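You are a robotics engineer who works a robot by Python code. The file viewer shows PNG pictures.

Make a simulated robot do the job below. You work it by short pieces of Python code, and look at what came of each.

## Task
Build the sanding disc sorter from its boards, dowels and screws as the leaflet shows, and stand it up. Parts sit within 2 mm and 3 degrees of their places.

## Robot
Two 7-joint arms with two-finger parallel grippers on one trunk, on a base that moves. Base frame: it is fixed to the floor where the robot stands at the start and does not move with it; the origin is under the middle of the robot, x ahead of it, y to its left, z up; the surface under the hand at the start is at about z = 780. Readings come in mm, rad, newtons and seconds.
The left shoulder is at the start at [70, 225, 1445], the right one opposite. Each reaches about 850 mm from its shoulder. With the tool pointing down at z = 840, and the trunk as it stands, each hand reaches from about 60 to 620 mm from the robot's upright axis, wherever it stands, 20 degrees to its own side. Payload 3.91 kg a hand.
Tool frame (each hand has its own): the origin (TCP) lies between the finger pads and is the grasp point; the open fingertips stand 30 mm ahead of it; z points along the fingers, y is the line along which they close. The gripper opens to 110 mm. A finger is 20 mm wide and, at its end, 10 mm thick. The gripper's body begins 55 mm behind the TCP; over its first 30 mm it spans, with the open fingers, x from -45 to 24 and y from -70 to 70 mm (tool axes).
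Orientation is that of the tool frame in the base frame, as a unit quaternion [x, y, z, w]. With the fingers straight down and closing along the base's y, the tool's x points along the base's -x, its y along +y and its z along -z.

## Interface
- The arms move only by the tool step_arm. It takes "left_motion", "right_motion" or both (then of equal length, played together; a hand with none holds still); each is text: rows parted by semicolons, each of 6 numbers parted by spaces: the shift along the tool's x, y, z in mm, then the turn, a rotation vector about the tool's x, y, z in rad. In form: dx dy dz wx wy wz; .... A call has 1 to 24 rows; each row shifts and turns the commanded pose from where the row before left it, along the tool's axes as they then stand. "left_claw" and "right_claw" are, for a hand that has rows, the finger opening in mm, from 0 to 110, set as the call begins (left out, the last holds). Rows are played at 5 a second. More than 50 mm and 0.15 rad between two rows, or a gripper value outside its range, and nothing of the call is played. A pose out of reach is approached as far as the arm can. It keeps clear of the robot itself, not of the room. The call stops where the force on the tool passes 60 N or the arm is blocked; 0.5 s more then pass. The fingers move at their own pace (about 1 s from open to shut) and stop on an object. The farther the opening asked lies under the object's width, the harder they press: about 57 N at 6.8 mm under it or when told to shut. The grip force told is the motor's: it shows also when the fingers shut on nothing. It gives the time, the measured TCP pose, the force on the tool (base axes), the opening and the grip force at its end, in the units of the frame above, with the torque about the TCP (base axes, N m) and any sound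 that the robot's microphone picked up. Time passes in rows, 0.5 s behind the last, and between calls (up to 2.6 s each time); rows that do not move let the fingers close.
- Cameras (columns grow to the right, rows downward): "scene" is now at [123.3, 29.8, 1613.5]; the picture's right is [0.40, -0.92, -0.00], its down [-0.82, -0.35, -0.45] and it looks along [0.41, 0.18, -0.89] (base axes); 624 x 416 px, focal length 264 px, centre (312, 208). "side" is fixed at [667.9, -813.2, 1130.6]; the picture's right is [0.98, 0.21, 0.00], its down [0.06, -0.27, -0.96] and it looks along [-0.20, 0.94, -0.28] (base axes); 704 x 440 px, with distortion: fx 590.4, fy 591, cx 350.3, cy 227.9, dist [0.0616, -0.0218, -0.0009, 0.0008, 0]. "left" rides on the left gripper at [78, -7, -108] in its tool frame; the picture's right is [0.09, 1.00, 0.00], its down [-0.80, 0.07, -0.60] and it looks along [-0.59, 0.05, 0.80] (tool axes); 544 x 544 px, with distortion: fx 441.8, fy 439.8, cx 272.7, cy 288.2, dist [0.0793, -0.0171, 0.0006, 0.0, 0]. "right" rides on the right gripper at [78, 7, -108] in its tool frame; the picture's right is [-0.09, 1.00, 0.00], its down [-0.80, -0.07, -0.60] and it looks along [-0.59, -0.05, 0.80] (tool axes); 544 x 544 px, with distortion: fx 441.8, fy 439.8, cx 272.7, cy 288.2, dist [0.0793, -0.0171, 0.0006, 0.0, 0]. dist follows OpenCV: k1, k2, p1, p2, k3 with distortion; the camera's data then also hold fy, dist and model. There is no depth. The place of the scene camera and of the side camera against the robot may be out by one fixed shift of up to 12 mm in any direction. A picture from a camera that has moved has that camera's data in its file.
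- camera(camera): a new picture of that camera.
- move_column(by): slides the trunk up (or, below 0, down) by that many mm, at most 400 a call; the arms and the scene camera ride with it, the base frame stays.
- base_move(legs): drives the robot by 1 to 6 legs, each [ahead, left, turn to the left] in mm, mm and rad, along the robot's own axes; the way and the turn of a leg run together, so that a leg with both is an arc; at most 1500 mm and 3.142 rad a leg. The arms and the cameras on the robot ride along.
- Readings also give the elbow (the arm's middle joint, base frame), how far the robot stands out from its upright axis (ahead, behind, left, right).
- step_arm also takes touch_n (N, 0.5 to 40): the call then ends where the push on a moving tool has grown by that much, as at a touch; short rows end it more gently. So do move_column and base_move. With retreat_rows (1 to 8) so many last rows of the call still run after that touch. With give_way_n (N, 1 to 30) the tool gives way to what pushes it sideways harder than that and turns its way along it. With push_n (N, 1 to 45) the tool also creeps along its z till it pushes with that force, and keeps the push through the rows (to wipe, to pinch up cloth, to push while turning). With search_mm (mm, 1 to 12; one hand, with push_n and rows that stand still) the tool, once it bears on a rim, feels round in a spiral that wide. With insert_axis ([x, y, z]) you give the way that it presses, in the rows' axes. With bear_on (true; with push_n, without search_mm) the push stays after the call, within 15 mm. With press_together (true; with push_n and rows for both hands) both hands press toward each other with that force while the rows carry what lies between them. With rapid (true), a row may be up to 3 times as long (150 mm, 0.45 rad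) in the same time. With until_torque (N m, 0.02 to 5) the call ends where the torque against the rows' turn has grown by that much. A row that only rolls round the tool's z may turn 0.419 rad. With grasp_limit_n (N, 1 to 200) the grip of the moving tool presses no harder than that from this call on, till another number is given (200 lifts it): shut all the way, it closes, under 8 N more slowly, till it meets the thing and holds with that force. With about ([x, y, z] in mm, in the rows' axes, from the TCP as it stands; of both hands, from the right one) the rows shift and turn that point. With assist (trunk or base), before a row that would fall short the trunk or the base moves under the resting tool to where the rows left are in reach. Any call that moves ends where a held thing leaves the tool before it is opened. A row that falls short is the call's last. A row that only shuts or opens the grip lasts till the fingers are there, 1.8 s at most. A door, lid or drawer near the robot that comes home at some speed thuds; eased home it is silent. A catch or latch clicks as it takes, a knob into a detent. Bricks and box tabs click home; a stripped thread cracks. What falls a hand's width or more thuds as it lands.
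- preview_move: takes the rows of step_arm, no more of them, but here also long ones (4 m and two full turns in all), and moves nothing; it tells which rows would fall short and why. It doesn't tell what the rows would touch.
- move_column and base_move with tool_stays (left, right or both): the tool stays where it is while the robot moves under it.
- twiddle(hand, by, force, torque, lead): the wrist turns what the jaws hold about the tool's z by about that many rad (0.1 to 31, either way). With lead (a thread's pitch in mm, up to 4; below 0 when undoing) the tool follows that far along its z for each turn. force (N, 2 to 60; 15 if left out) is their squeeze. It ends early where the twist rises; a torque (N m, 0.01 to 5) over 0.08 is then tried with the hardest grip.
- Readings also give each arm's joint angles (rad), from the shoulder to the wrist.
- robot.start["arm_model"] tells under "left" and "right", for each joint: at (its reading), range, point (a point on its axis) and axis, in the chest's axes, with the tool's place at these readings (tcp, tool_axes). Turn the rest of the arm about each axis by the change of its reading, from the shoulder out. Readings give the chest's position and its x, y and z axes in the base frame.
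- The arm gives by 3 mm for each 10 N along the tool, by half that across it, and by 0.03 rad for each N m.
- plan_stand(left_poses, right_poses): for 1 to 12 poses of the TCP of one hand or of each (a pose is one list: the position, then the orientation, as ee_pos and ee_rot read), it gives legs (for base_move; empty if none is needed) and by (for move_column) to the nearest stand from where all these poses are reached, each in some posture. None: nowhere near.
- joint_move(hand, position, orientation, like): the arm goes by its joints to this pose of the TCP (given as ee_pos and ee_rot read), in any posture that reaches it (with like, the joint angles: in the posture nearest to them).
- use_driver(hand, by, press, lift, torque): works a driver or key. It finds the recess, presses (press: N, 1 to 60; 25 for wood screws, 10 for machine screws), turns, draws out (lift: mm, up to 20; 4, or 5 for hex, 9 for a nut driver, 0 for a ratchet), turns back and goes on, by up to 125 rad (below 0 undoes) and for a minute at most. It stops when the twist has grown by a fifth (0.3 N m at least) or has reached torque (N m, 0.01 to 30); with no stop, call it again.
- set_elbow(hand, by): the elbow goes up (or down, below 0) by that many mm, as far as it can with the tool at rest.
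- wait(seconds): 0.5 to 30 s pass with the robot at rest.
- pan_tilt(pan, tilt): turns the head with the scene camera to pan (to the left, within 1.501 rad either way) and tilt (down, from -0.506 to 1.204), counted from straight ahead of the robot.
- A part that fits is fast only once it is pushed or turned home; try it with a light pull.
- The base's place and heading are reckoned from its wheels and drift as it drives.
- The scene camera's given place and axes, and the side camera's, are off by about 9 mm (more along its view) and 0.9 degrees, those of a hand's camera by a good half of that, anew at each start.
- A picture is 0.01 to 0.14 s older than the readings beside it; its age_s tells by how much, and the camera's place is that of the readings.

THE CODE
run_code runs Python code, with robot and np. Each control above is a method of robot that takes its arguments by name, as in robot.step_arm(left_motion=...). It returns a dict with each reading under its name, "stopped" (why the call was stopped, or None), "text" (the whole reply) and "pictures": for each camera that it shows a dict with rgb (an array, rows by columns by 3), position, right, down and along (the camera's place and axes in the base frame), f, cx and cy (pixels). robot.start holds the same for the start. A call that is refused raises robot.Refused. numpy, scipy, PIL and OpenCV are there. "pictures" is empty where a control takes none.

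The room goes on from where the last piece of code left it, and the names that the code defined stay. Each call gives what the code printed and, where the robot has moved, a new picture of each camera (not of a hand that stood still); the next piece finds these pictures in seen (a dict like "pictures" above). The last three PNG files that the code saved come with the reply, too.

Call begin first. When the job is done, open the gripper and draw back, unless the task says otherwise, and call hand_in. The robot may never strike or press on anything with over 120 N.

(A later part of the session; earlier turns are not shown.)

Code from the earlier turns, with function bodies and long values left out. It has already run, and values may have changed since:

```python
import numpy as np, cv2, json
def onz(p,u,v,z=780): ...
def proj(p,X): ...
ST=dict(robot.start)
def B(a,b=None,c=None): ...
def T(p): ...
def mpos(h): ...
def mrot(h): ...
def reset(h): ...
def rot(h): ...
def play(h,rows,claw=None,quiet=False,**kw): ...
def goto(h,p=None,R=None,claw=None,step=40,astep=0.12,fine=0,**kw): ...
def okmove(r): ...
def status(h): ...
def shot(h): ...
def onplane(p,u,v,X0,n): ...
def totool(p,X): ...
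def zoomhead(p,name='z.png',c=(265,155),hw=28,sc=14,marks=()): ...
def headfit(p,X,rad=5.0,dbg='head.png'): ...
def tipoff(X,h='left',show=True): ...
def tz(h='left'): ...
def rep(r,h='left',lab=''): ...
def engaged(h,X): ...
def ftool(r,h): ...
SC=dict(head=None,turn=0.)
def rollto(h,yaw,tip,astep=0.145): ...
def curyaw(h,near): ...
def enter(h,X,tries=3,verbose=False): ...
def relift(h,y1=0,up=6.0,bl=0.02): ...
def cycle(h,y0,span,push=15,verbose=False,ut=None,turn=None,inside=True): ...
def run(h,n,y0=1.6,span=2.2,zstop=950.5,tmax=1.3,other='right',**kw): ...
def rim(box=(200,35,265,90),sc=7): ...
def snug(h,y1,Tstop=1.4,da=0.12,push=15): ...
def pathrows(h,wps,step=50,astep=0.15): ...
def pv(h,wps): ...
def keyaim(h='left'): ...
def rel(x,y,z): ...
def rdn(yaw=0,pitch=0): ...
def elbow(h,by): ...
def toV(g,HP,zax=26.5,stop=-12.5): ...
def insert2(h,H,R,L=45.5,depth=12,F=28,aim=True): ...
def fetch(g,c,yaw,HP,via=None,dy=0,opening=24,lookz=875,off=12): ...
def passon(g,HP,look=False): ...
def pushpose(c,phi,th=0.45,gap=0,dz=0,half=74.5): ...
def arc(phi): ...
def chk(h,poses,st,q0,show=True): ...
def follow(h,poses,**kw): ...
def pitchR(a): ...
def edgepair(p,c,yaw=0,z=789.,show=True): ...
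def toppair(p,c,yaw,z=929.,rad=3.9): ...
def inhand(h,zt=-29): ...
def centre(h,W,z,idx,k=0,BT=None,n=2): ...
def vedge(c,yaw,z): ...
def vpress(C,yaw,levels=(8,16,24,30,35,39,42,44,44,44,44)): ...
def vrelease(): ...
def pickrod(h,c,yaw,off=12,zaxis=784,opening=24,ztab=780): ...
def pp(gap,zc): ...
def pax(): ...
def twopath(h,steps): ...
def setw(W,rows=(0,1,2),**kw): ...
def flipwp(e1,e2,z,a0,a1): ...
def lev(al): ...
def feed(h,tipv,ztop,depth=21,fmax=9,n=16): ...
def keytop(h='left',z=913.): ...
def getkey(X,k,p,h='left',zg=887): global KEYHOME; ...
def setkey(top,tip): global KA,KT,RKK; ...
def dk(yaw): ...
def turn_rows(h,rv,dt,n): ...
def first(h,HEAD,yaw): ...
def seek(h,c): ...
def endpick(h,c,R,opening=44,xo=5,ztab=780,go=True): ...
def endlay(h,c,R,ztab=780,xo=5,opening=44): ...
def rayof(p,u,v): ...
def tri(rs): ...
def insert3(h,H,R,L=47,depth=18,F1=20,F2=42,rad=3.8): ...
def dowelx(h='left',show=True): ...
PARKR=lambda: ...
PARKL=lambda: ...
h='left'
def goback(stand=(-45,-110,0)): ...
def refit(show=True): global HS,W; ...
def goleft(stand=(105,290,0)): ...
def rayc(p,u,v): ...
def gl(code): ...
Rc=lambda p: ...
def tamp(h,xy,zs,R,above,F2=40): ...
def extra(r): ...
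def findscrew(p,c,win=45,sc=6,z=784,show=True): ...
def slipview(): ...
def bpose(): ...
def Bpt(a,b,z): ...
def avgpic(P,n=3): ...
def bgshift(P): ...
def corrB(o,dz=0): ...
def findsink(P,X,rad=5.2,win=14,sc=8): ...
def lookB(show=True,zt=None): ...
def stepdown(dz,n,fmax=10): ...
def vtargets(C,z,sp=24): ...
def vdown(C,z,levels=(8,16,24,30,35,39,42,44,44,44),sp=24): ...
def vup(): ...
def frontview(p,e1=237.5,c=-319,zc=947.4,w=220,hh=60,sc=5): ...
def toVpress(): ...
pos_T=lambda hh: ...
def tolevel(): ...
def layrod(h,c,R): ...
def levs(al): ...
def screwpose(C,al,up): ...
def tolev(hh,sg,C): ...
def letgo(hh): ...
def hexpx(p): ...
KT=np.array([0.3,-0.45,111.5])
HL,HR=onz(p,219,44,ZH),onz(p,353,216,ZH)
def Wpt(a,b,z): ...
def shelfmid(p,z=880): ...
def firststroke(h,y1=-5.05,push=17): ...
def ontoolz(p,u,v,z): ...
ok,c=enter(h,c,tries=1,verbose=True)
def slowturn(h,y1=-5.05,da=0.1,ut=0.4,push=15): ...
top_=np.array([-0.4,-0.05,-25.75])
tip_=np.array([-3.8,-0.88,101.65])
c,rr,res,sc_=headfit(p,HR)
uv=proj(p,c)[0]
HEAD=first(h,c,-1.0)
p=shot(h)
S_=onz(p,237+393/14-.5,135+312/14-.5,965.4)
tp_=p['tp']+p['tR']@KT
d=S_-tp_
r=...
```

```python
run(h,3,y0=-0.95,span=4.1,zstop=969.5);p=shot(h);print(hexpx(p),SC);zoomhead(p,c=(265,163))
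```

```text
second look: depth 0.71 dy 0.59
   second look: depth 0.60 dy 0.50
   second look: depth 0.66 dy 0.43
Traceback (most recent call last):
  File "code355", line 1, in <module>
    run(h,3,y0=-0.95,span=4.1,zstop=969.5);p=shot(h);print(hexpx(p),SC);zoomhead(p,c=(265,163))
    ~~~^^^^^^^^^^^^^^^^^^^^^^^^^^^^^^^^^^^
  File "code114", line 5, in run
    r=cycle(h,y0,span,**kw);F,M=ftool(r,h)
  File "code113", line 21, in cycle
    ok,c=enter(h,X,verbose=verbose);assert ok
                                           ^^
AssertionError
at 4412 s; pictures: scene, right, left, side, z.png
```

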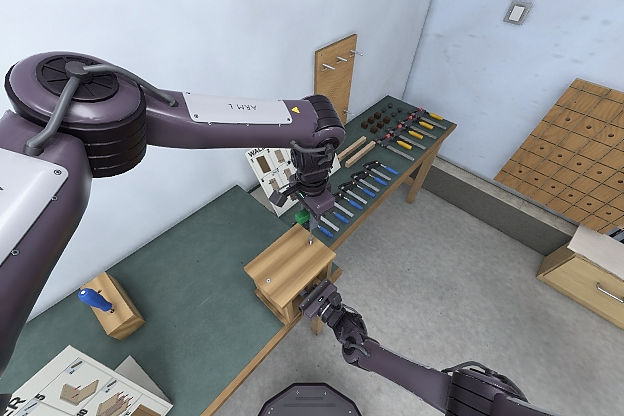

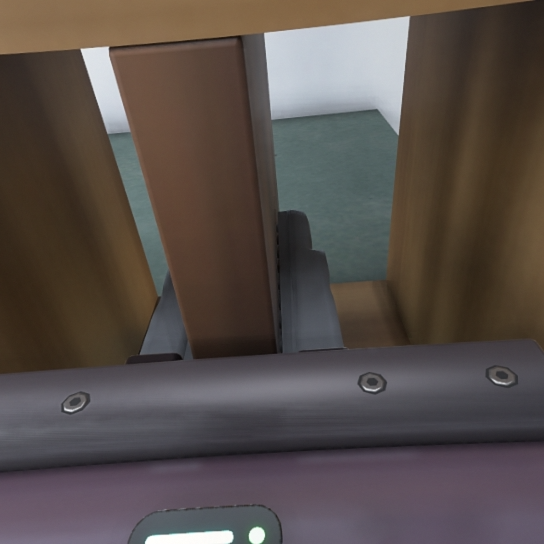

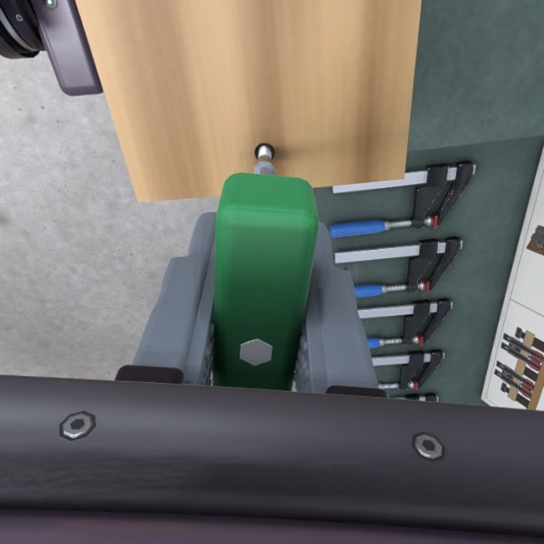

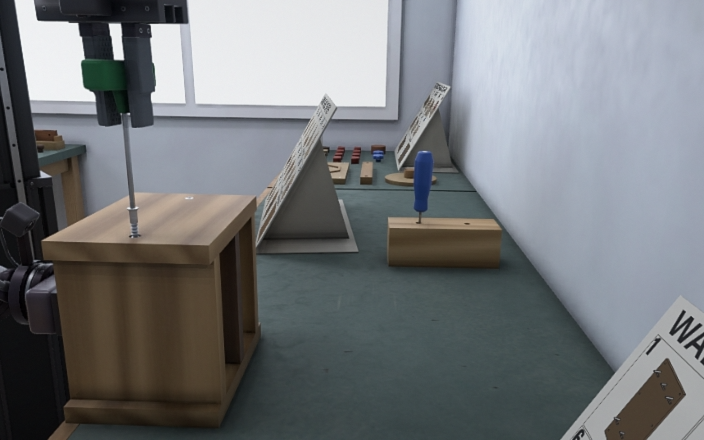

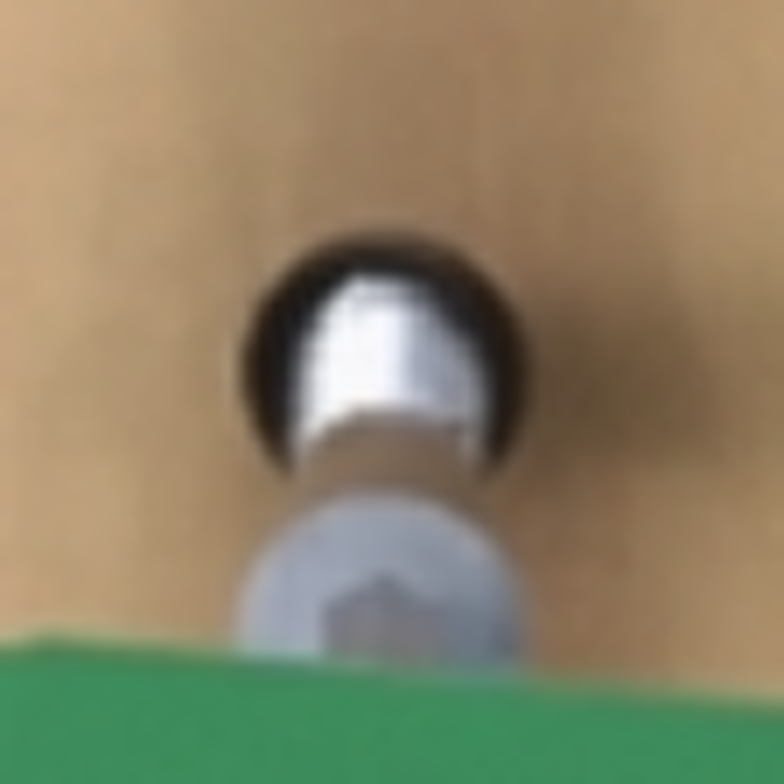

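```python
def relift(h,y1=0,up=6.0,bl=0.025):
    F,M=ftool(ST,h);z0=tz(h)
    if -F[2]>3:
        r=play(h,turn_rows(h,[0,0,-min(0.11,bl+abs(M[2])*0.05)],[0,0,max(0,-F[2])*0.15],2),quiet=True)
        for i in range(3):
            F,M=ftool(r,h)
            if abs(M[2])<0.07: break
            r=play(h,turn_rows(h,[0,0,np.sign(M[2])*(0.012+abs(M[2])*0.05)],[0,0,0],1),quiet=True)
        F,M=ftool(r,h);SC['rel']=(F.round(1),M.round(2))
        # take out the side load too
        d=np.array([F[0],F[1],0])*0.25
        rows=[[d[0],d[1],-max(0,-F[2])*0.35,0,0,0]]
    else: rows=[]
    r=play(h,rows+[[0,0,-up/3,0,0,0]]*3,quiet=True);reset(h)
    for i in range(3):
        if tz(h)-z0>up-1.2: break
        r=play(h,[[0,0,-(up-(tz(h)-z0)),0,0,0]],quiet=True);reset(h)
    return r
def keyz(p):
    uv=hexpx(p)[0];Y=totool(p,onplane(p,uv[0],uv[1],p['tp']+p['tR']@top_,p['tR'][:,0]));return Y[2]-top_[2]
p=shot(h);dz=keyz(p);print('slid',dz,hexpx(p))
top_=top_+[0,0,dz];tip_=tip_+[0,0,dz];tip_[1]=-0.45;setkey(top_,tip_)
SC['yaw']=curyaw(h,-1.7);print(SC['yaw'],tz(h));rep(ST,h)
zoomhead(p,c=(265,163),marks=[(*proj(p,p['tp']+p['tR']@(KT+[2.3,0,0]))[0],(255,0,0))])
```

```text
slid 2.8084219222763274 (array([255.47, 351.47]), np.int32(679), np.int32(33))
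-1.7640711548366006 991.2840110143158
 t 4412.4 tip [ 315.6 -402.8  991.3] F [-1.  -2.   0.8] M [ 0.23 -0.15 -0.02] j7 1.82 []
at 4412 s; pictures: z.png
```

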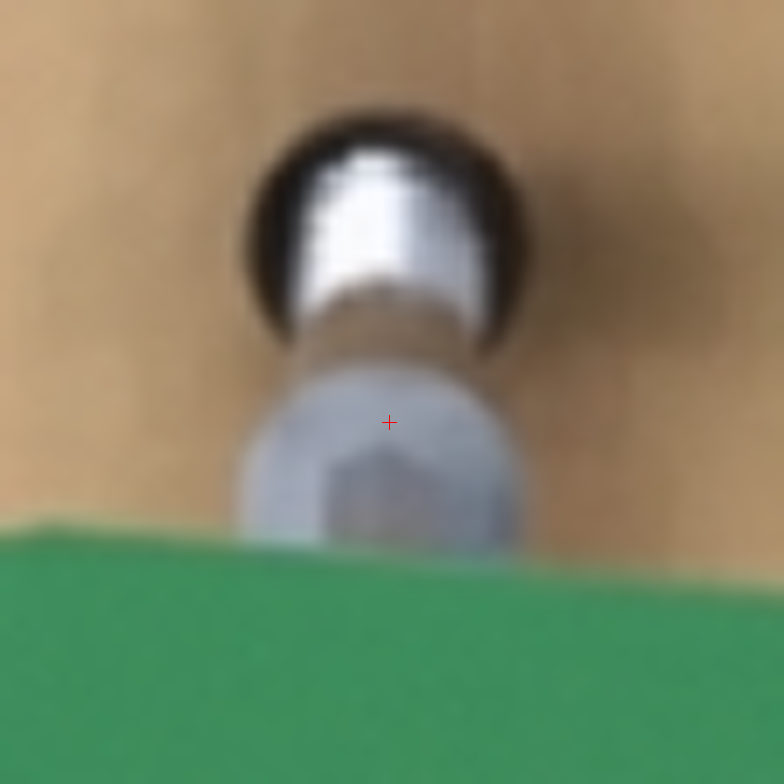

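```python
r=play(h,[[0]*6]*4,push_n=8,quiet=True);rep(r,h,'home');z0=mpos(h)[2]
r=play(h,[[0]*6]*3,grasp_limit_n=6,claw=0,quiet=True);rep(r,h,'eased');status(h);print(keyz(shot(h)))
for i in range(5):
    k=keyz(shot(h))
    if k<-3.0: break
    r=play(h,[[0,0,0.8,0,0,0]]*2,quiet=True);rep(r,h,'k %.2f'%k)
r=play(h,[[0]*6]*5,grasp_limit_n=200,claw=0,quiet=True);rep(r,h,'hard');status(h);p=shot(h);print(keyz(p),hexpx(p),z0-mpos(h)[2])
zoomhead(p,c=(265,163))
```

```text
home t 4413.3 tip [ 314.  -402.4  989.1] F [-0.7 -2.5 -8.4] M [ 0.32 -0.05 -0.  ] j7 1.82 []
eased t 4414.1 tip [ 317.8 -401.8  989.4] F [-0.1 -2.7 -7.7] M [ 0.18 -0.06  0.03] j7 1.82 []
left T [ 316.22 -400.17 1093.75] q [1.677, 0.035, -2.039, 1.211, -1.187, 0.251, 1.819] elb [ 363. -137. 1461.] F [-2.8  0.3  7.7] M [-0.02  0.19 -0.03] gap 21.9 9.7
-0.18575759131211456
k -0.17 t 4414.7 tip [ 318.3 -401.9  989.4] F [  0.7  -1.5 -12.9] M [0.24 0.05 0.01] j7 1.82 []
k -0.19 t 4415.5 tip [ 318.  -402.2  989.2] F [  1.6  -0.6 -15.9] M [ 0.12 -0.02  0.  ] j7 1.82 []
k -0.32 t 4416.9 tip [ 317.1 -401.9  984.3] F [ 0.4 -0.8 -9.1] M [ 0.11 -0.01  0.  ] j7 1.82 []
hard t 4418.1 tip [ 318.6 -401.5  984.5] F [ 0.6 -0.5 -9.2] M [0.13 0.02 0.  ] j7 1.82 []
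left T [ 317.27 -399.75 1089.62] q [1.669, 0.03, -2.042, 1.204, -1.183, 0.243, 1.82] elb [ 362. -139. 1456.] F [-0.5  0.5  9.2] M [0.04 0.12 0.  ] gap 21.5 51.5
-4.651562748562643 (array([256.03, 365.39]), np.int32(704), np.int32(34)) 4.599999999999909
at 4418 s; pictures: scene, left, side, z.png
```

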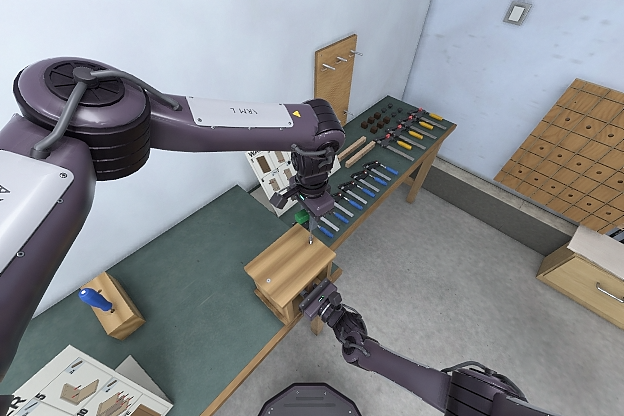

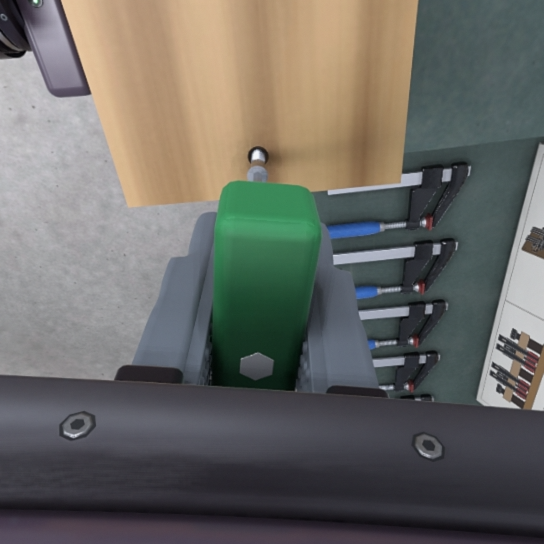

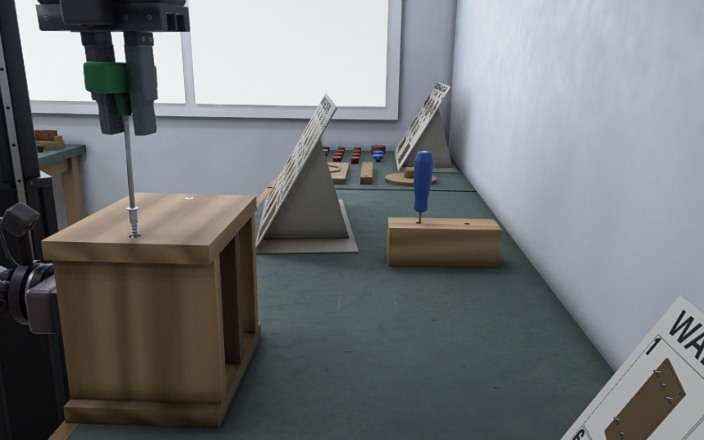

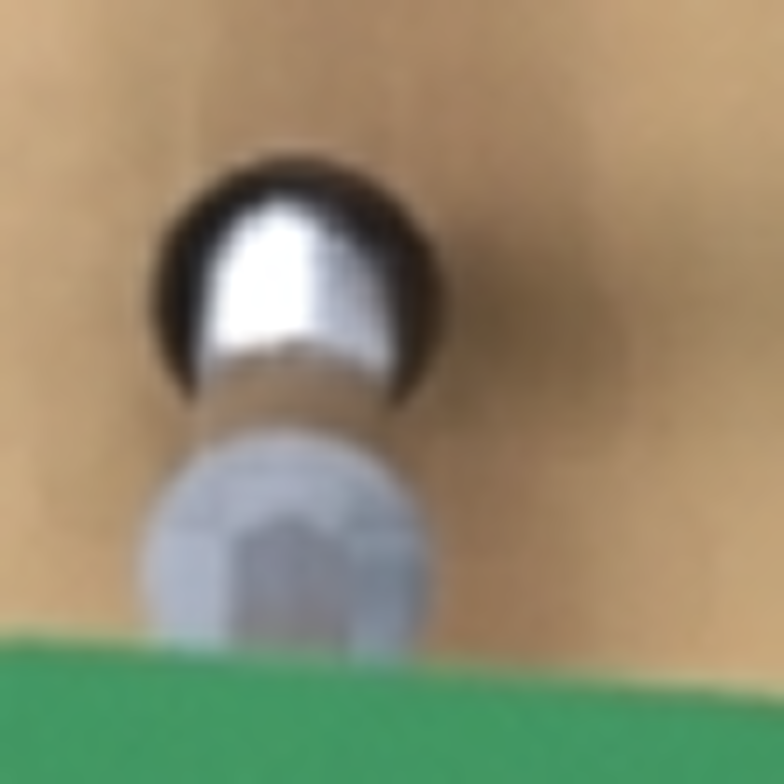

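```python
top_=top_+[0,0,-4.65];tip_=tip_+[0,0,-4.65];setkey(top_,tip_);print(top_,tip_,tz(h))
r=relift(h,0,up=22);rep(r,h);print(SC.get('rel'));status(h)
p=shot(h);print(keyz(p),hexpx(p))
zoomhead(p,c=(265,163),marks=[(*proj(p,p['tp']+p['tR']@(KT+[2.3,0,0]))[0],(255,0,0))])
```

```text
[ -0.4   -0.05 -27.59] [-3.8  -0.45 99.81] 989.1404408161453
 t 4420.1 tip [ 315.9 -400.4 1010.8] F [-0.5  0.6  0.4] M [-0.04 -0.01 -0.01] j7 1.84 []
(array([ 1.6, -0.3, -7. ]), array([ 0.07,  0.02, -0.04]))
left T [ 315.85 -399.   1110.7 ] q [1.702, 0.045, -2.007, 1.232, -1.227, 0.26, 1.845] elb [ 366. -134. 1469.] F [ 0.5 -0.6 -0.4] M [-0.02 -0.04  0.01] gap 21.5 52.0
0.2719081888950079 (array([255.98, 364.54]), np.int32(637), np.int32(34))
at 4420 s; pictures: scene, right, left, side, z.png
```

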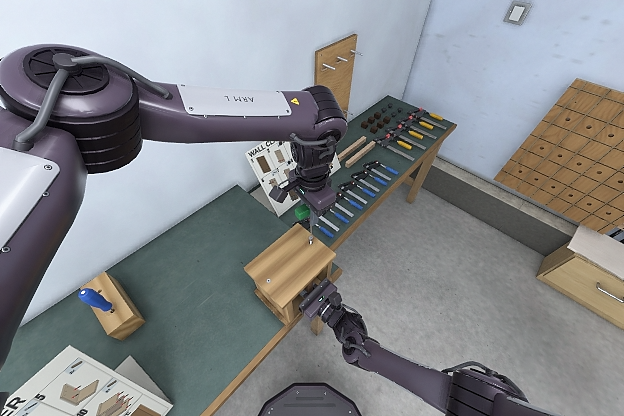

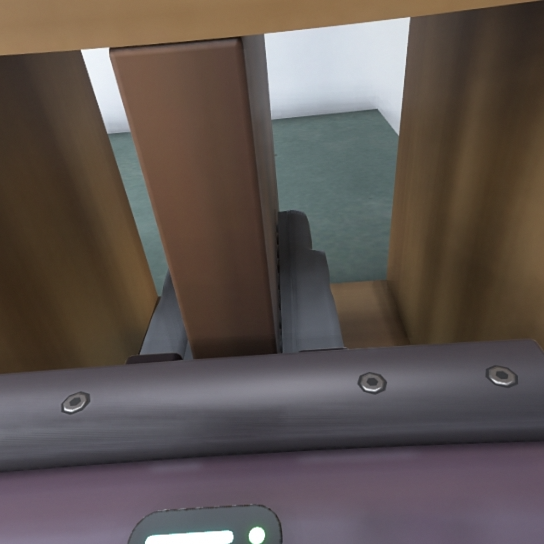

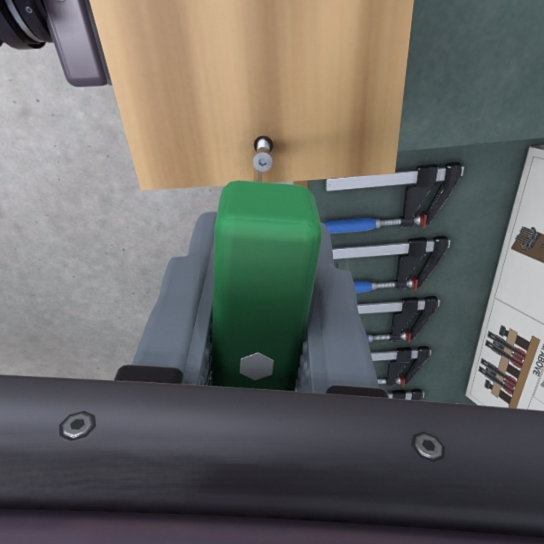

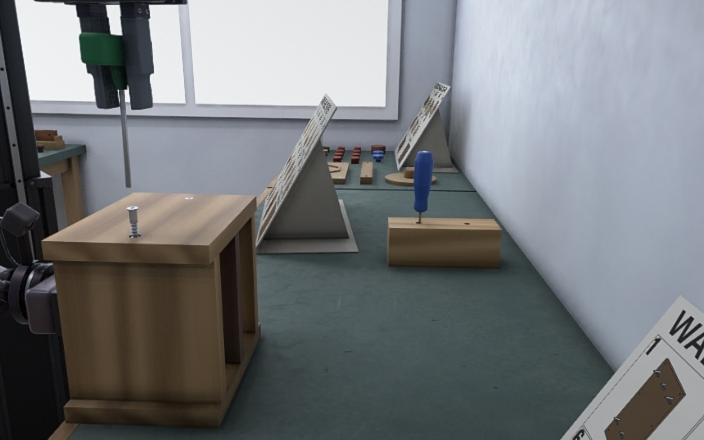

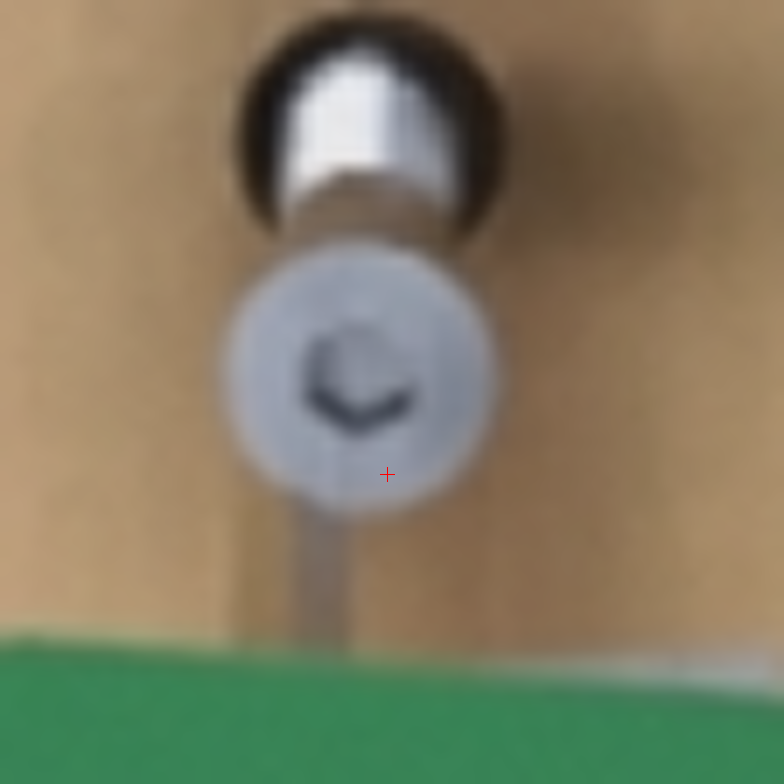

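```python
top_=np.array([-0.4,0.2,-27.3]);tip_=np.array([-4.9,-3.95,100.1]);setkey(top_,tip_)
SC['yaw']=curyaw(h,-1.76);print(SC['yaw'])
SC['zh']=992.2
p=shot(h);c,rr,res,sc_=headfit(p,np.r_[B(315,-402,0)[:2],992.2]);print(T(c),rr)
r=play(h,rollto(h,-1.70,c+[0,0,3]),quiet=True);SC['yaw']=-1.70
d,c,p=tipoff(c,h)
```

```text
-1.7413697325564084
[ 315.47 -402.18  992.2 ] 4.997615481620876
head [ 315.88 -401.79  992.2 ] r 5.00 res 0.03 sc 45 head-tip (tool) [ 0.75 -1.35  2.88]
at 4421 s; pictures: scene, left, side, z.png
```

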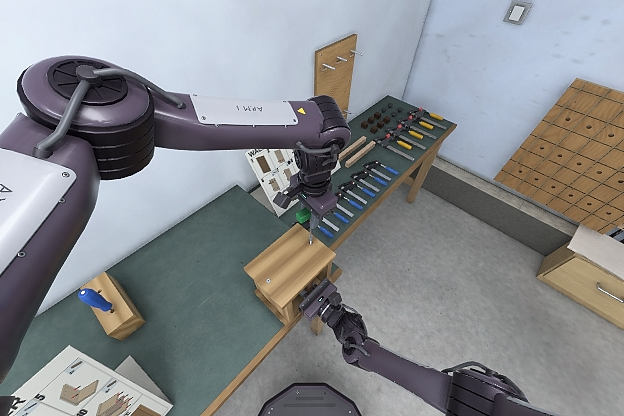

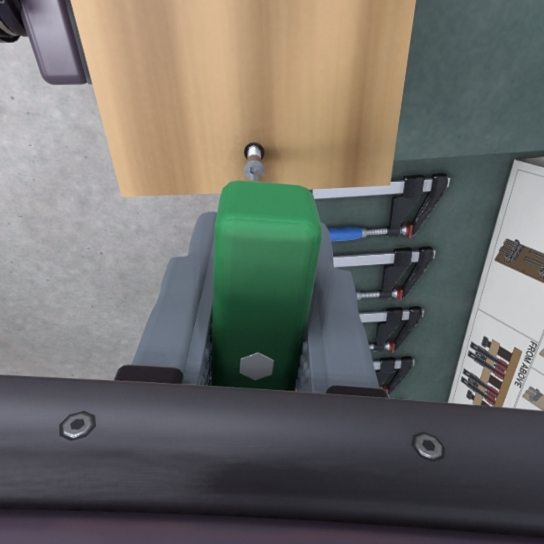

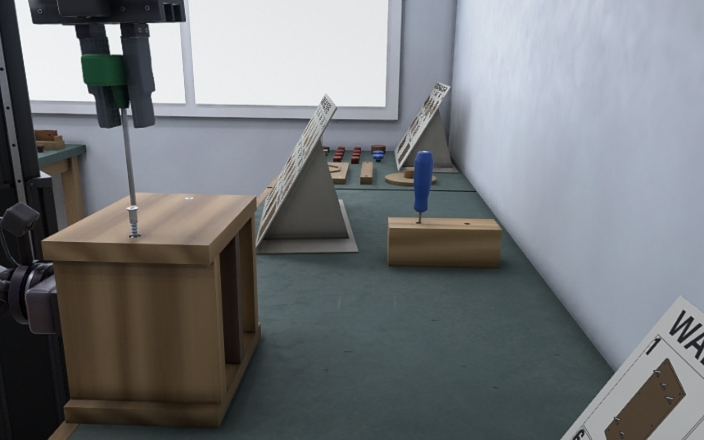

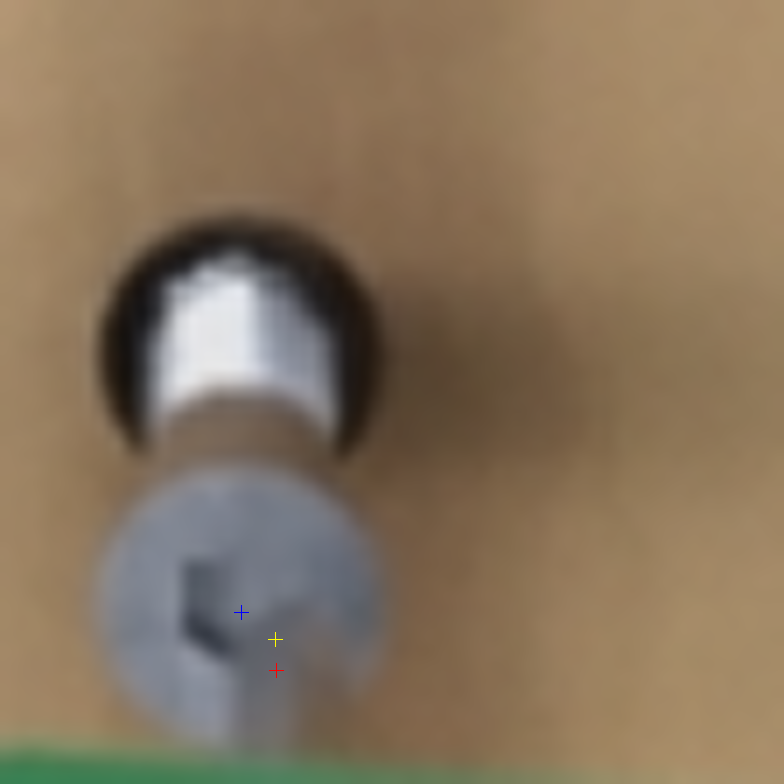

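```python
tip_[1]=-3.45;setkey(top_,tip_)
ok,c=enter(h,c,tries=2,verbose=True);print(ok);rep(ST,h);assert ok
r=play(h,turn_rows(h,[0,0,-0.03],[0,0,1.5],2),quiet=True);rep(r,h,'unl')
r=play(h,[[0]*6]*3,grasp_limit_n=6,claw=0,quiet=True);rep(r,h,'eased')
def tipy(): 
    dep,dy,c2,p=engaged(h,c);return KT[1]+dy,dep
for i in range(5):
    y,dep=tipy();print('tip y %.2f dep %.2f'%(y,dep))
    if y>-0.6: break
    r=play(h,[[0,-min(1.3,-0.1-y)/2,0,0,0,0]]*2,quiet=True);rep(r,h)
r=play(h,[[0]*6]*5,grasp_limit_n=200,claw=0,quiet=True);rep(r,h,'hard');status(h);p=shot(h);print(keyz(p),hexpx(p),tipy())
zoomhead(p,c=(265,163))
```

```text
off [ 0.75 -1.85  2.88] r 4.99
   off [-0.08 -0.4   3.35] r 4.92
   depth 1.53 dy 0.23
   second look: depth 1.50 dy 0.23
   off [ 0.66  0.26 -0.82] r 4.93
   depth 1.65 dy 0.41
   second look: depth 1.72 dy 0.43
False
 t 4432.2 tip [ 314.3 -403.   991.8] F [-3.1  0.1  0.7] M [-0.02 -0.29  0.01] j7 1.33 []
Traceback (most recent call last):
  File "code360", line 2, in <module>
    ok,c=enter(h,c,tries=2,verbose=True);print(ok);rep(ST,h);assert ok
                                                                    ^^
AssertionError
at 4432 s; pictures: scene, left, side, z.png
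```

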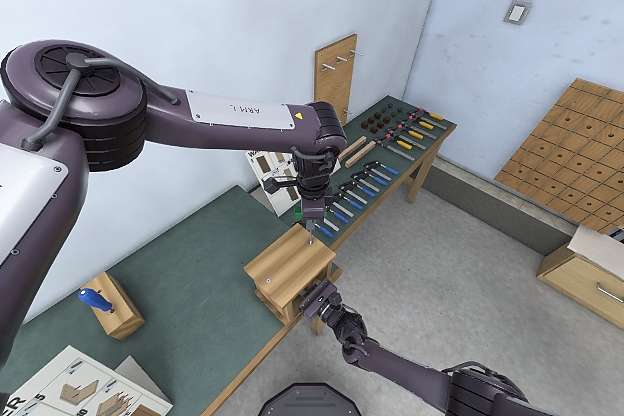

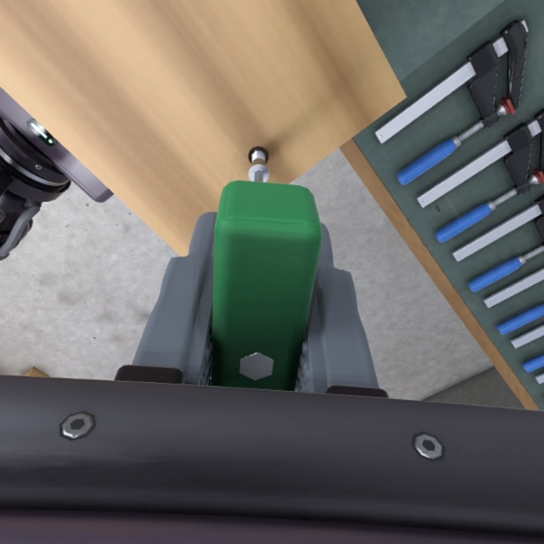

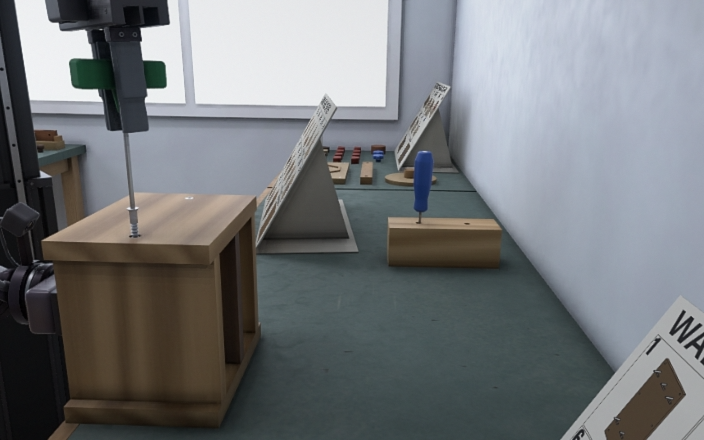

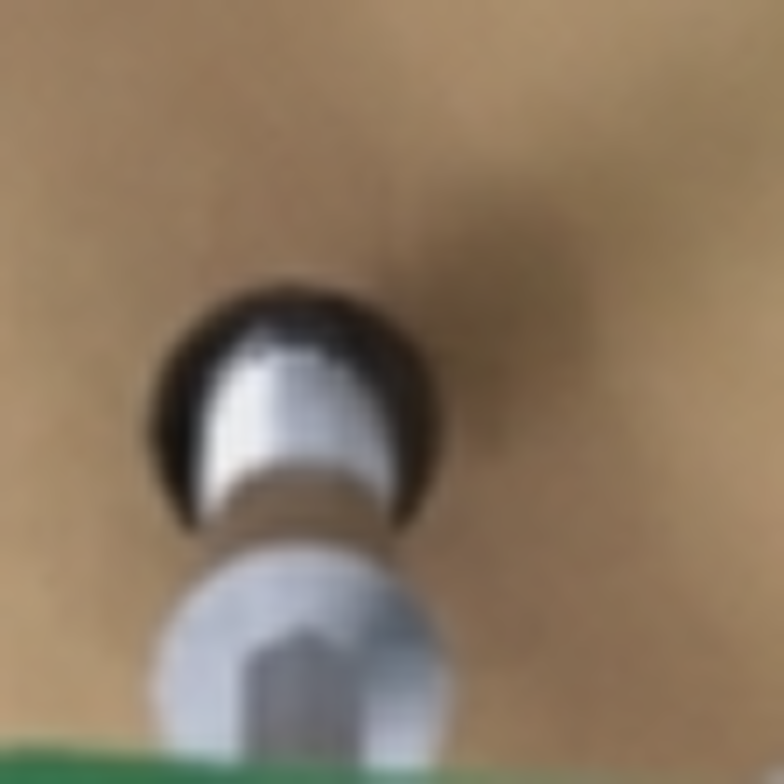

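```python
SC['yaw']=curyaw(h,-2.35);print(SC['yaw'])
F,M=ftool(ST,h)
r=play(h,[[F[0]*0.2,F[1]*0.2,0,0,0,0]]+[[0]*6]*4,push_n=7,quiet=True);rep(r,h,'home')
c=np.r_[c[:2],991.7]
r=play(h,[[0]*6]*3,grasp_limit_n=6,claw=0,quiet=True);rep(r,h,'eased')
def tipy(): 
    dep,dy,c2,p=engaged(h,c);return KT[1]+dy,dep
for i in range(5):
    y,dep=tipy();print('tip y %.2f dep %.2f'%(y,dep))
    if y>-0.6: break
    r=play(h,[[0,-min(1.3,-0.1-y)/2,0,0,0,0]]*2,quiet=True);rep(r,h)
r=play(h,[[0]*6]*5,grasp_limit_n=200,claw=0,quiet=True);rep(r,h,'hard');status(h);p=shot(h);print(keyz(p),hexpx(p),tipy())
zoomhead(p,c=(265,163))
```

```text
-2.322410813521656
home t 4433.4 tip [ 313.6 -401.2  988.8] F [-0.9 -0.9 -6.7] M [ 0.11 -0.19  0.01] j7 1.32 []
eased t 4434.4 tip [ 315.2 -401.   988.5] F [-0.6 -0.6 -5.1] M [ 0.1 -0.1  0. ] j7 1.32 []
tip y -2.13 dep 5.76
 t 4434.9 tip [ 315.3 -400.7  988.5] F [-0.4 -0.4 -6.2] M [ 0.06 -0.09 -0.  ] j7 1.33 []
tip y -2.15 dep 5.74
 t 4435.3 tip [ 314.5 -399.8  988.9] F [-0.1  0.3 -6.7] M [ 0.04 -0.05 -0.03] j7 1.33 []
tip y -1.95 dep 6.37
 t 4435.9 tip [ 313.4 -399.2  986.9] F [ 0.2  0.8 -6.6] M [-0.01 -0.   -0.  ] j7 1.34 []
tip y -0.89 dep 6.28
 t 4436.3 tip [ 312.  -399.5  988.3] F [ 0.2 -0.  -5.1] M [-0.06 -0.03 -0.  ] j7 1.34 []
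tip y -0.35 dep 6.36
hard t 4437.4 tip [ 311.9 -399.1  988.2] F [-0.1  1.6 -7.4] M [ 0.02 -0.01  0.  ] j7 1.33 []
left T [ 312.78 -397.63 1088.48] q [1.71, 0.017, -2.1, 1.269, -1.133, 0.239, 1.335] elb [ 359. -136. 1469.] F [ 0.7 -1.1  7.4] M [0.   0.02 0.  ] gap 21.2 53.6
-0.30641314789956553 (array([254.93, 365.36]), np.int32(685), np.int32(33)) (np.float64(0.4511908914286735), np.float64(6.982396128086975))
at 4437 s; pictures: scene, left, side, z.png
```

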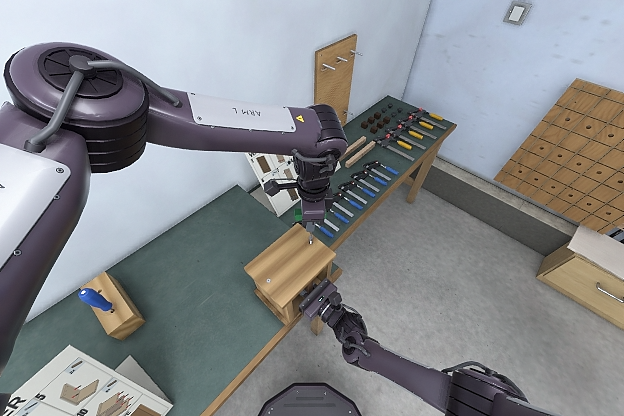

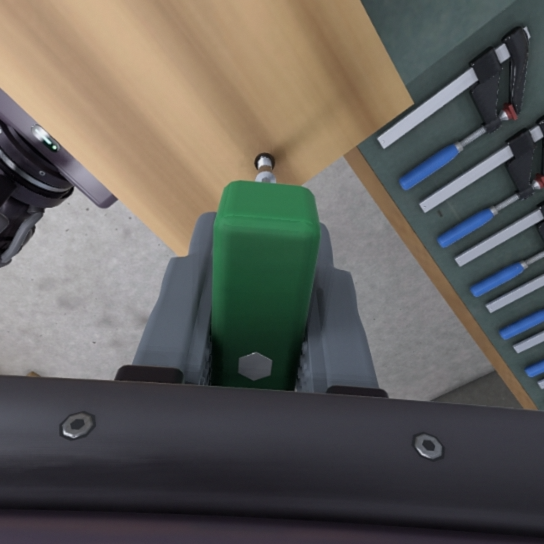

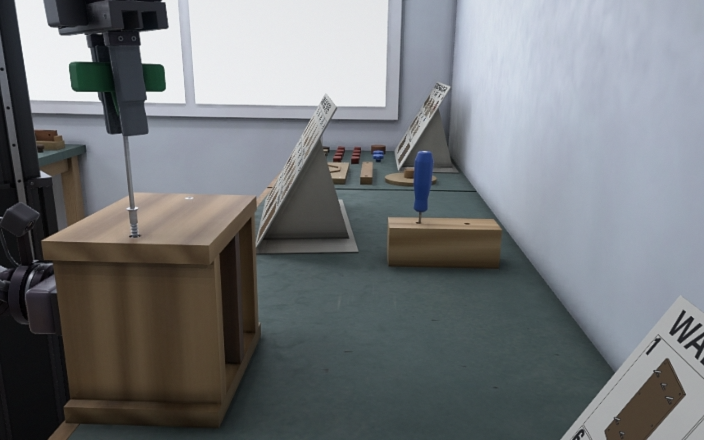

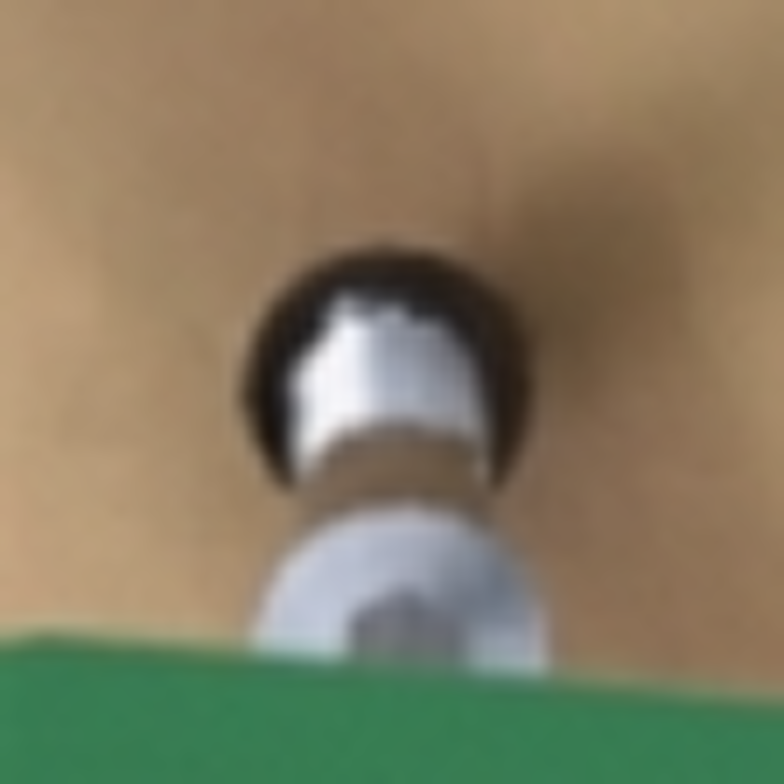

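```python
def tipxy(c,depth=2.9):
    p=shot(h);c2,rr,res,sc=headfit(p,c);uv=proj(p,c2)[0];kz=KT[2]+keyz(p)
    Y=totool(p,onplane(p,uv[0],uv[1],p['tp']+p['tR']@np.array([0,0,kz-depth]),p['tR'][:,2]))
    return np.r_[Y[:2],kz],rr,p
r=play(h,[[0]*6]*3,grasp_limit_n=6,claw=0,quiet=True);rep(r,h,'eased')
for i in range(8):
    t_,rr,p=tipxy(c);print('tip',t_.round(2),'r %.2f'%rr)
    if t_[0]>-3.0: break
    r=play(h,[[-min(1.5,-2.0-t_[0])/2,np.clip(t_[1],-.6,.6)/3,0,0,0,0]]*2,quiet=True);rep(r,h)
r=play(h,[[0]*6]*5,grasp_limit_n=200,claw=0,quiet=True);rep(r,h,'hard');status(h);t_,rr,p=tipxy(c);print(t_,rr,hexpx(p))
zoomhead(p,c=(265,163))
```

```text
eased t 4438.1 tip [ 311.9 -398.9  988.2] F [ 0.4  1.  -5.9] M [ 0.01 -0.03 -0.02] j7 1.34 []
tip [ -6.63   0.47 100.03] r 5.00
 t 4438.7 tip [ 311.8 -398.9  988.2] F [ 1.1  0.1 -6.1] M [-0.    0.11  0.  ] j7 1.34 []
tip [-6.52  0.46 99.79] r 5.00
 t 4439.2 tip [ 311.8 -399.2  987.3] F [ 2.3 -0.4 -6.8] M [-0.03  0.12  0.02] j7 1.34 []
tip [-6.14  0.34 99.65] r 4.99
 t 4440.1 tip [ 312.  -400.9  988.4] F [ 1.1 -0.4 -6.9] M [-0.01  0.08  0.02] j7 1.33 []
tip [-3.88 -0.17 99.59] r 4.96
 t 4440.8 tip [ 310.  -401.6  987.6] F [ 1.2 -0.1 -7.2] M [0.01 0.14 0.02] j7 1.33 []
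tip [-2.57 -0.25 99.16] r 4.96
hard t 4441.8 tip [ 309.8 -401.9  987.5] F [ 1.1 -0.5 -6.5] M [0.01 0.12 0.01] j7 1.34 []
left T [ 309.99 -401.68 1088.05] q [1.705, -0.003, -2.098, 1.244, -1.138, 0.243, 1.337] elb [ 355. -141. 1469.] F [0.1 1.1 6.5] M [ 0.1  -0.08 -0.01] gap 21.0 53.7
[-1.72 -0.31 99.06] 4.953743899705061 (array([255.05, 367.66]), np.int32(665), np.int32(33))
at 4442 s; pictures: scene, right, left, side, z.png
```

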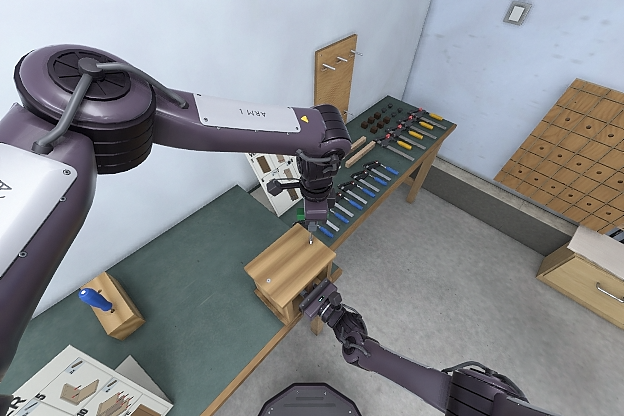

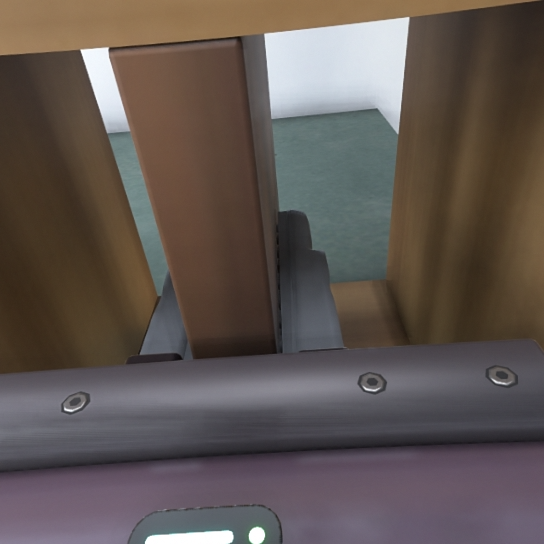

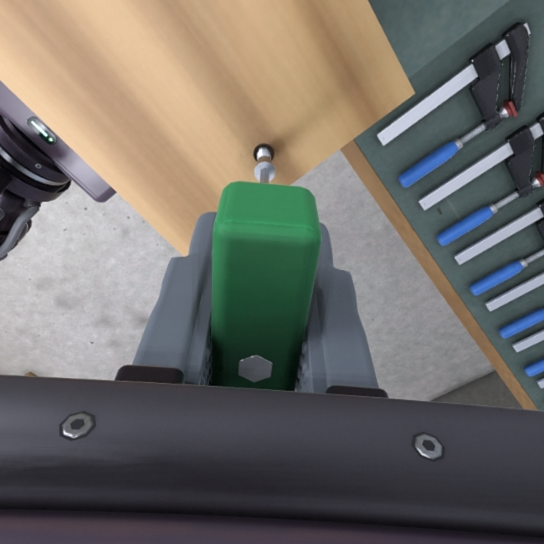

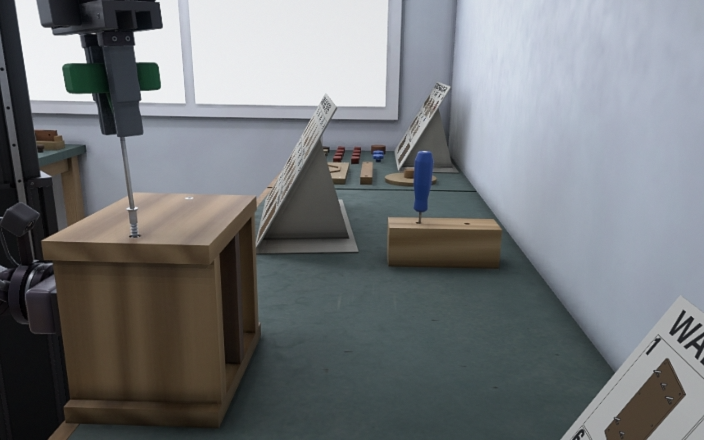

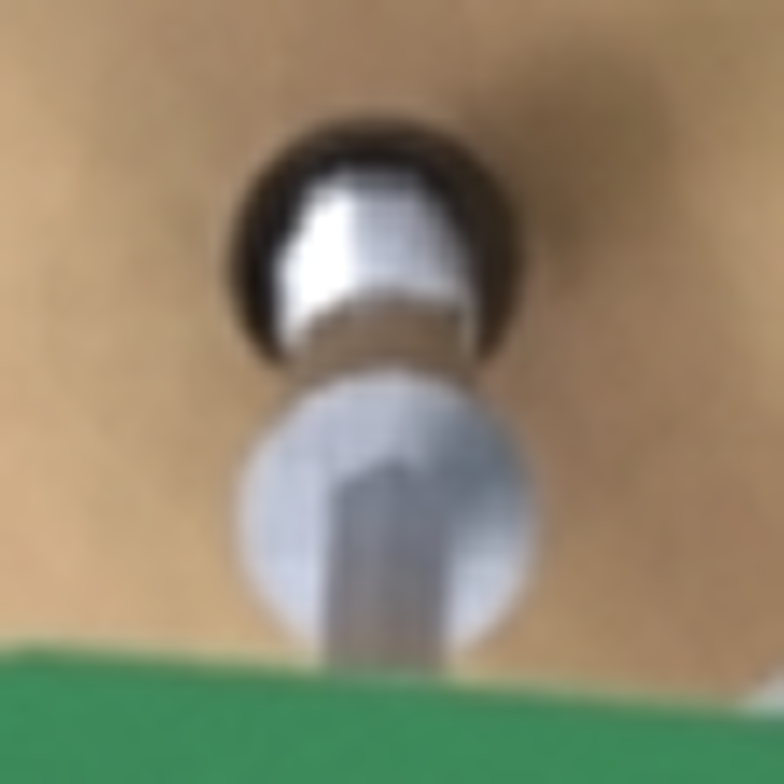

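```python
p=shot(h);uv=hexpx(p)[0];top_=ontoolz(p,*uv,-28.0);tip_=np.array([-1.85,-0.3,99.4]);setkey(top_,tip_);print(top_,tip_,tz(h))
def recal(c,gain=0.7):
    global top_,tip_
    t_,rr,p=tipxy(c)
    if abs(rr-5)>0.25 or np.linalg.norm(t_-KT)>5: print('   recal skipped',t_,rr);return
    dz=t_[2]-KT[2];top_=top_+[0,0,dz];tip_=np.r_[KT[:2]+gain*(t_[:2]-KT[:2]),t_[2]];setkey(top_,tip_)
def enter(h,X,tries=3,verbose=False):
    def good(r,dep,dy):
        F,M=ftool(r,h)
        return (dep>1.9 and abs(dy)<0.5) or (-M[2]>0.2 and dep>0.3 and abs(dy)<0.9)
    for k in range(tries):
        for i in range(3):
            p=shot(h);c,rr,res,sc=headfit(p,X);d=c-(p['tp']+p['tR']@KT)
            if verbose: print('   off',(p['tR'].T@d).round(2),'r %.2f'%rr)
            assert abs(rr-5)<0.35 and np.linalg.norm(d[:2])<5,(rr,d)
            e=np.linalg.norm(d[:2])
            if e>0.25: play(h,[np.r_[rot(h).T@np.array([d[0],d[1],0]),0,0,0]],quiet=True)
            if e<0.8: break
        gap=max(0,-d[2])
        r=play(h,[[0,0,(gap+0.5)/2,0,0,0]]*2,quiet=True)
        r=play(h,[[0]*6]*3+turn_rows(h,[0,0,0.1],[0,0,0],2),push_n=10,quiet=True)
        dep,dy,c,p=engaged(h,c)
        if verbose: print('   depth %.2f dy %.2f'%(dep,dy))
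        if good(r,dep,dy): return True,c
        r=play(h,turn_rows(h,[0,0,0.25],[0,0,0],4),push_n=10,quiet=True)
        dep,dy,c,p=engaged(h,c)
        print('   second look: depth %.2f dy %.2f M %.2f tip-zh %.1f'%(dep,dy,ftool(r,h)[1][2],tz(h)-X[2]))
        if good(r,dep,dy): return True,c
        zoomhead(p);relift(h,0,up=5.0)
    return False,c
_relift0=relift
def relift(h,y1=0,up=6.0,bl=0.025):
    F,M=ftool(ST,h);z0=tz(h)
    if -F[2]>3:
        r=play(h,turn_rows(h,[0,0,-min(0.11,bl+abs(M[2])*0.05)],[0,0,max(0,-F[2]-4)*0.2],2),quiet=True)
        for i in range(3):
            F,M=ftool(r,h)
            if abs(M[2])<0.07: break
            r=play(h,turn_rows(h,[0,0,np.sign(M[2])*(0.012+abs(M[2])*0.05)],[0,0,0],1),quiet=True)
        F,M=ftool(r,h);SC['rel']=(F.round(1),M.round(2))
        if SC.get('cal') and up>6:
            kz=KT[2];recal(np.r_[(mpos(h)+mrot(h)@KT)[:2],tz(h)+3.3]);z0-=KT[2]-kz
        rows=[[F[0]*0.25,F[1]*0.25,-max(0,-F[2])*0.35,0,0,0]]
    else: rows=[]
    r=play(h,rows+[[0,0,-up/3,0,0,0]]*3,quiet=True);reset(h)
    for i in range(3):
        if tz(h)-z0>up-1.2: break
        r=play(h,[[0,0,-(up-(tz(h)-z0)),0,0,0]],quiet=True);reset(h)
    return r
SC.update(cal=True,zh=None,xy=None,turn=5.4);SC['yaw']=curyaw(h,-2.3)
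for i in range(2):
    r=cycle(h,-0.95,4.1,verbose=True);print('   KT',KT.round(2),SC['rel'],'zh %.1f'%SC['zh'])
p=shot(h);print(hexpx(p));zoomhead(p,c=(265,163))
```

```text
[ -0.76  -0.05 -28.  ] [-1.85 -0.3  99.4 ] 988.4638561531283
   lifted: tip-zh 1.9 pic [-8.25  1.47]
   off [-0.49  2.32  2.96] r 5.08
   off [-0.49  0.49  3.13] r 4.94
   depth 2.76 dy 0.01
k 1 turned 3.77 (9.2) t 4455.0 tip [ 314.4 -402.9  987.2] F [ -1.3   2.2 -13.5] M [-0.2  -0.18 -0.31] j7 -1.03 []
   KT [-1.85 -0.3  99.49] (array([ 0.4,  0.5, -4. ]), array([0.07, 0.04, 0.02])) zh 990.2
   lifted: tip-zh 2.6 pic [-4.64  0.61]
   off [-0.26 -0.38  2.15] r 4.99
   depth 2.84 dy 0.02
k 4 turned 4.19 (13.4) t 4473.2 tip [ 315.3 -402.1  985.5] F [ -2.2   0.4 -15.2] M [-0.12 -0.24 -0.36] j7 -1.03 []
   KT [-1.77 -0.3  99.17] (array([-1.1,  1.1, -9.1]), array([-0.18, -0.12,  0.03])) zh 988.4
Traceback (most recent call last):
  File "code363", line 53, in <module>
    p=shot(h);print(hexpx(p));zoomhead(p,c=(265,163))
                    ~~~~~^^^
  File "code324", line 4, in hexpx
    k=min(ks,key=lambda k:abs(ce[k][0]-32));return ce[k]+[225,290],st_[k,4],st_[k,2]
ValueError: min() iterable argument is empty
at 4473 s; pictures: scene, right, left, side
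```

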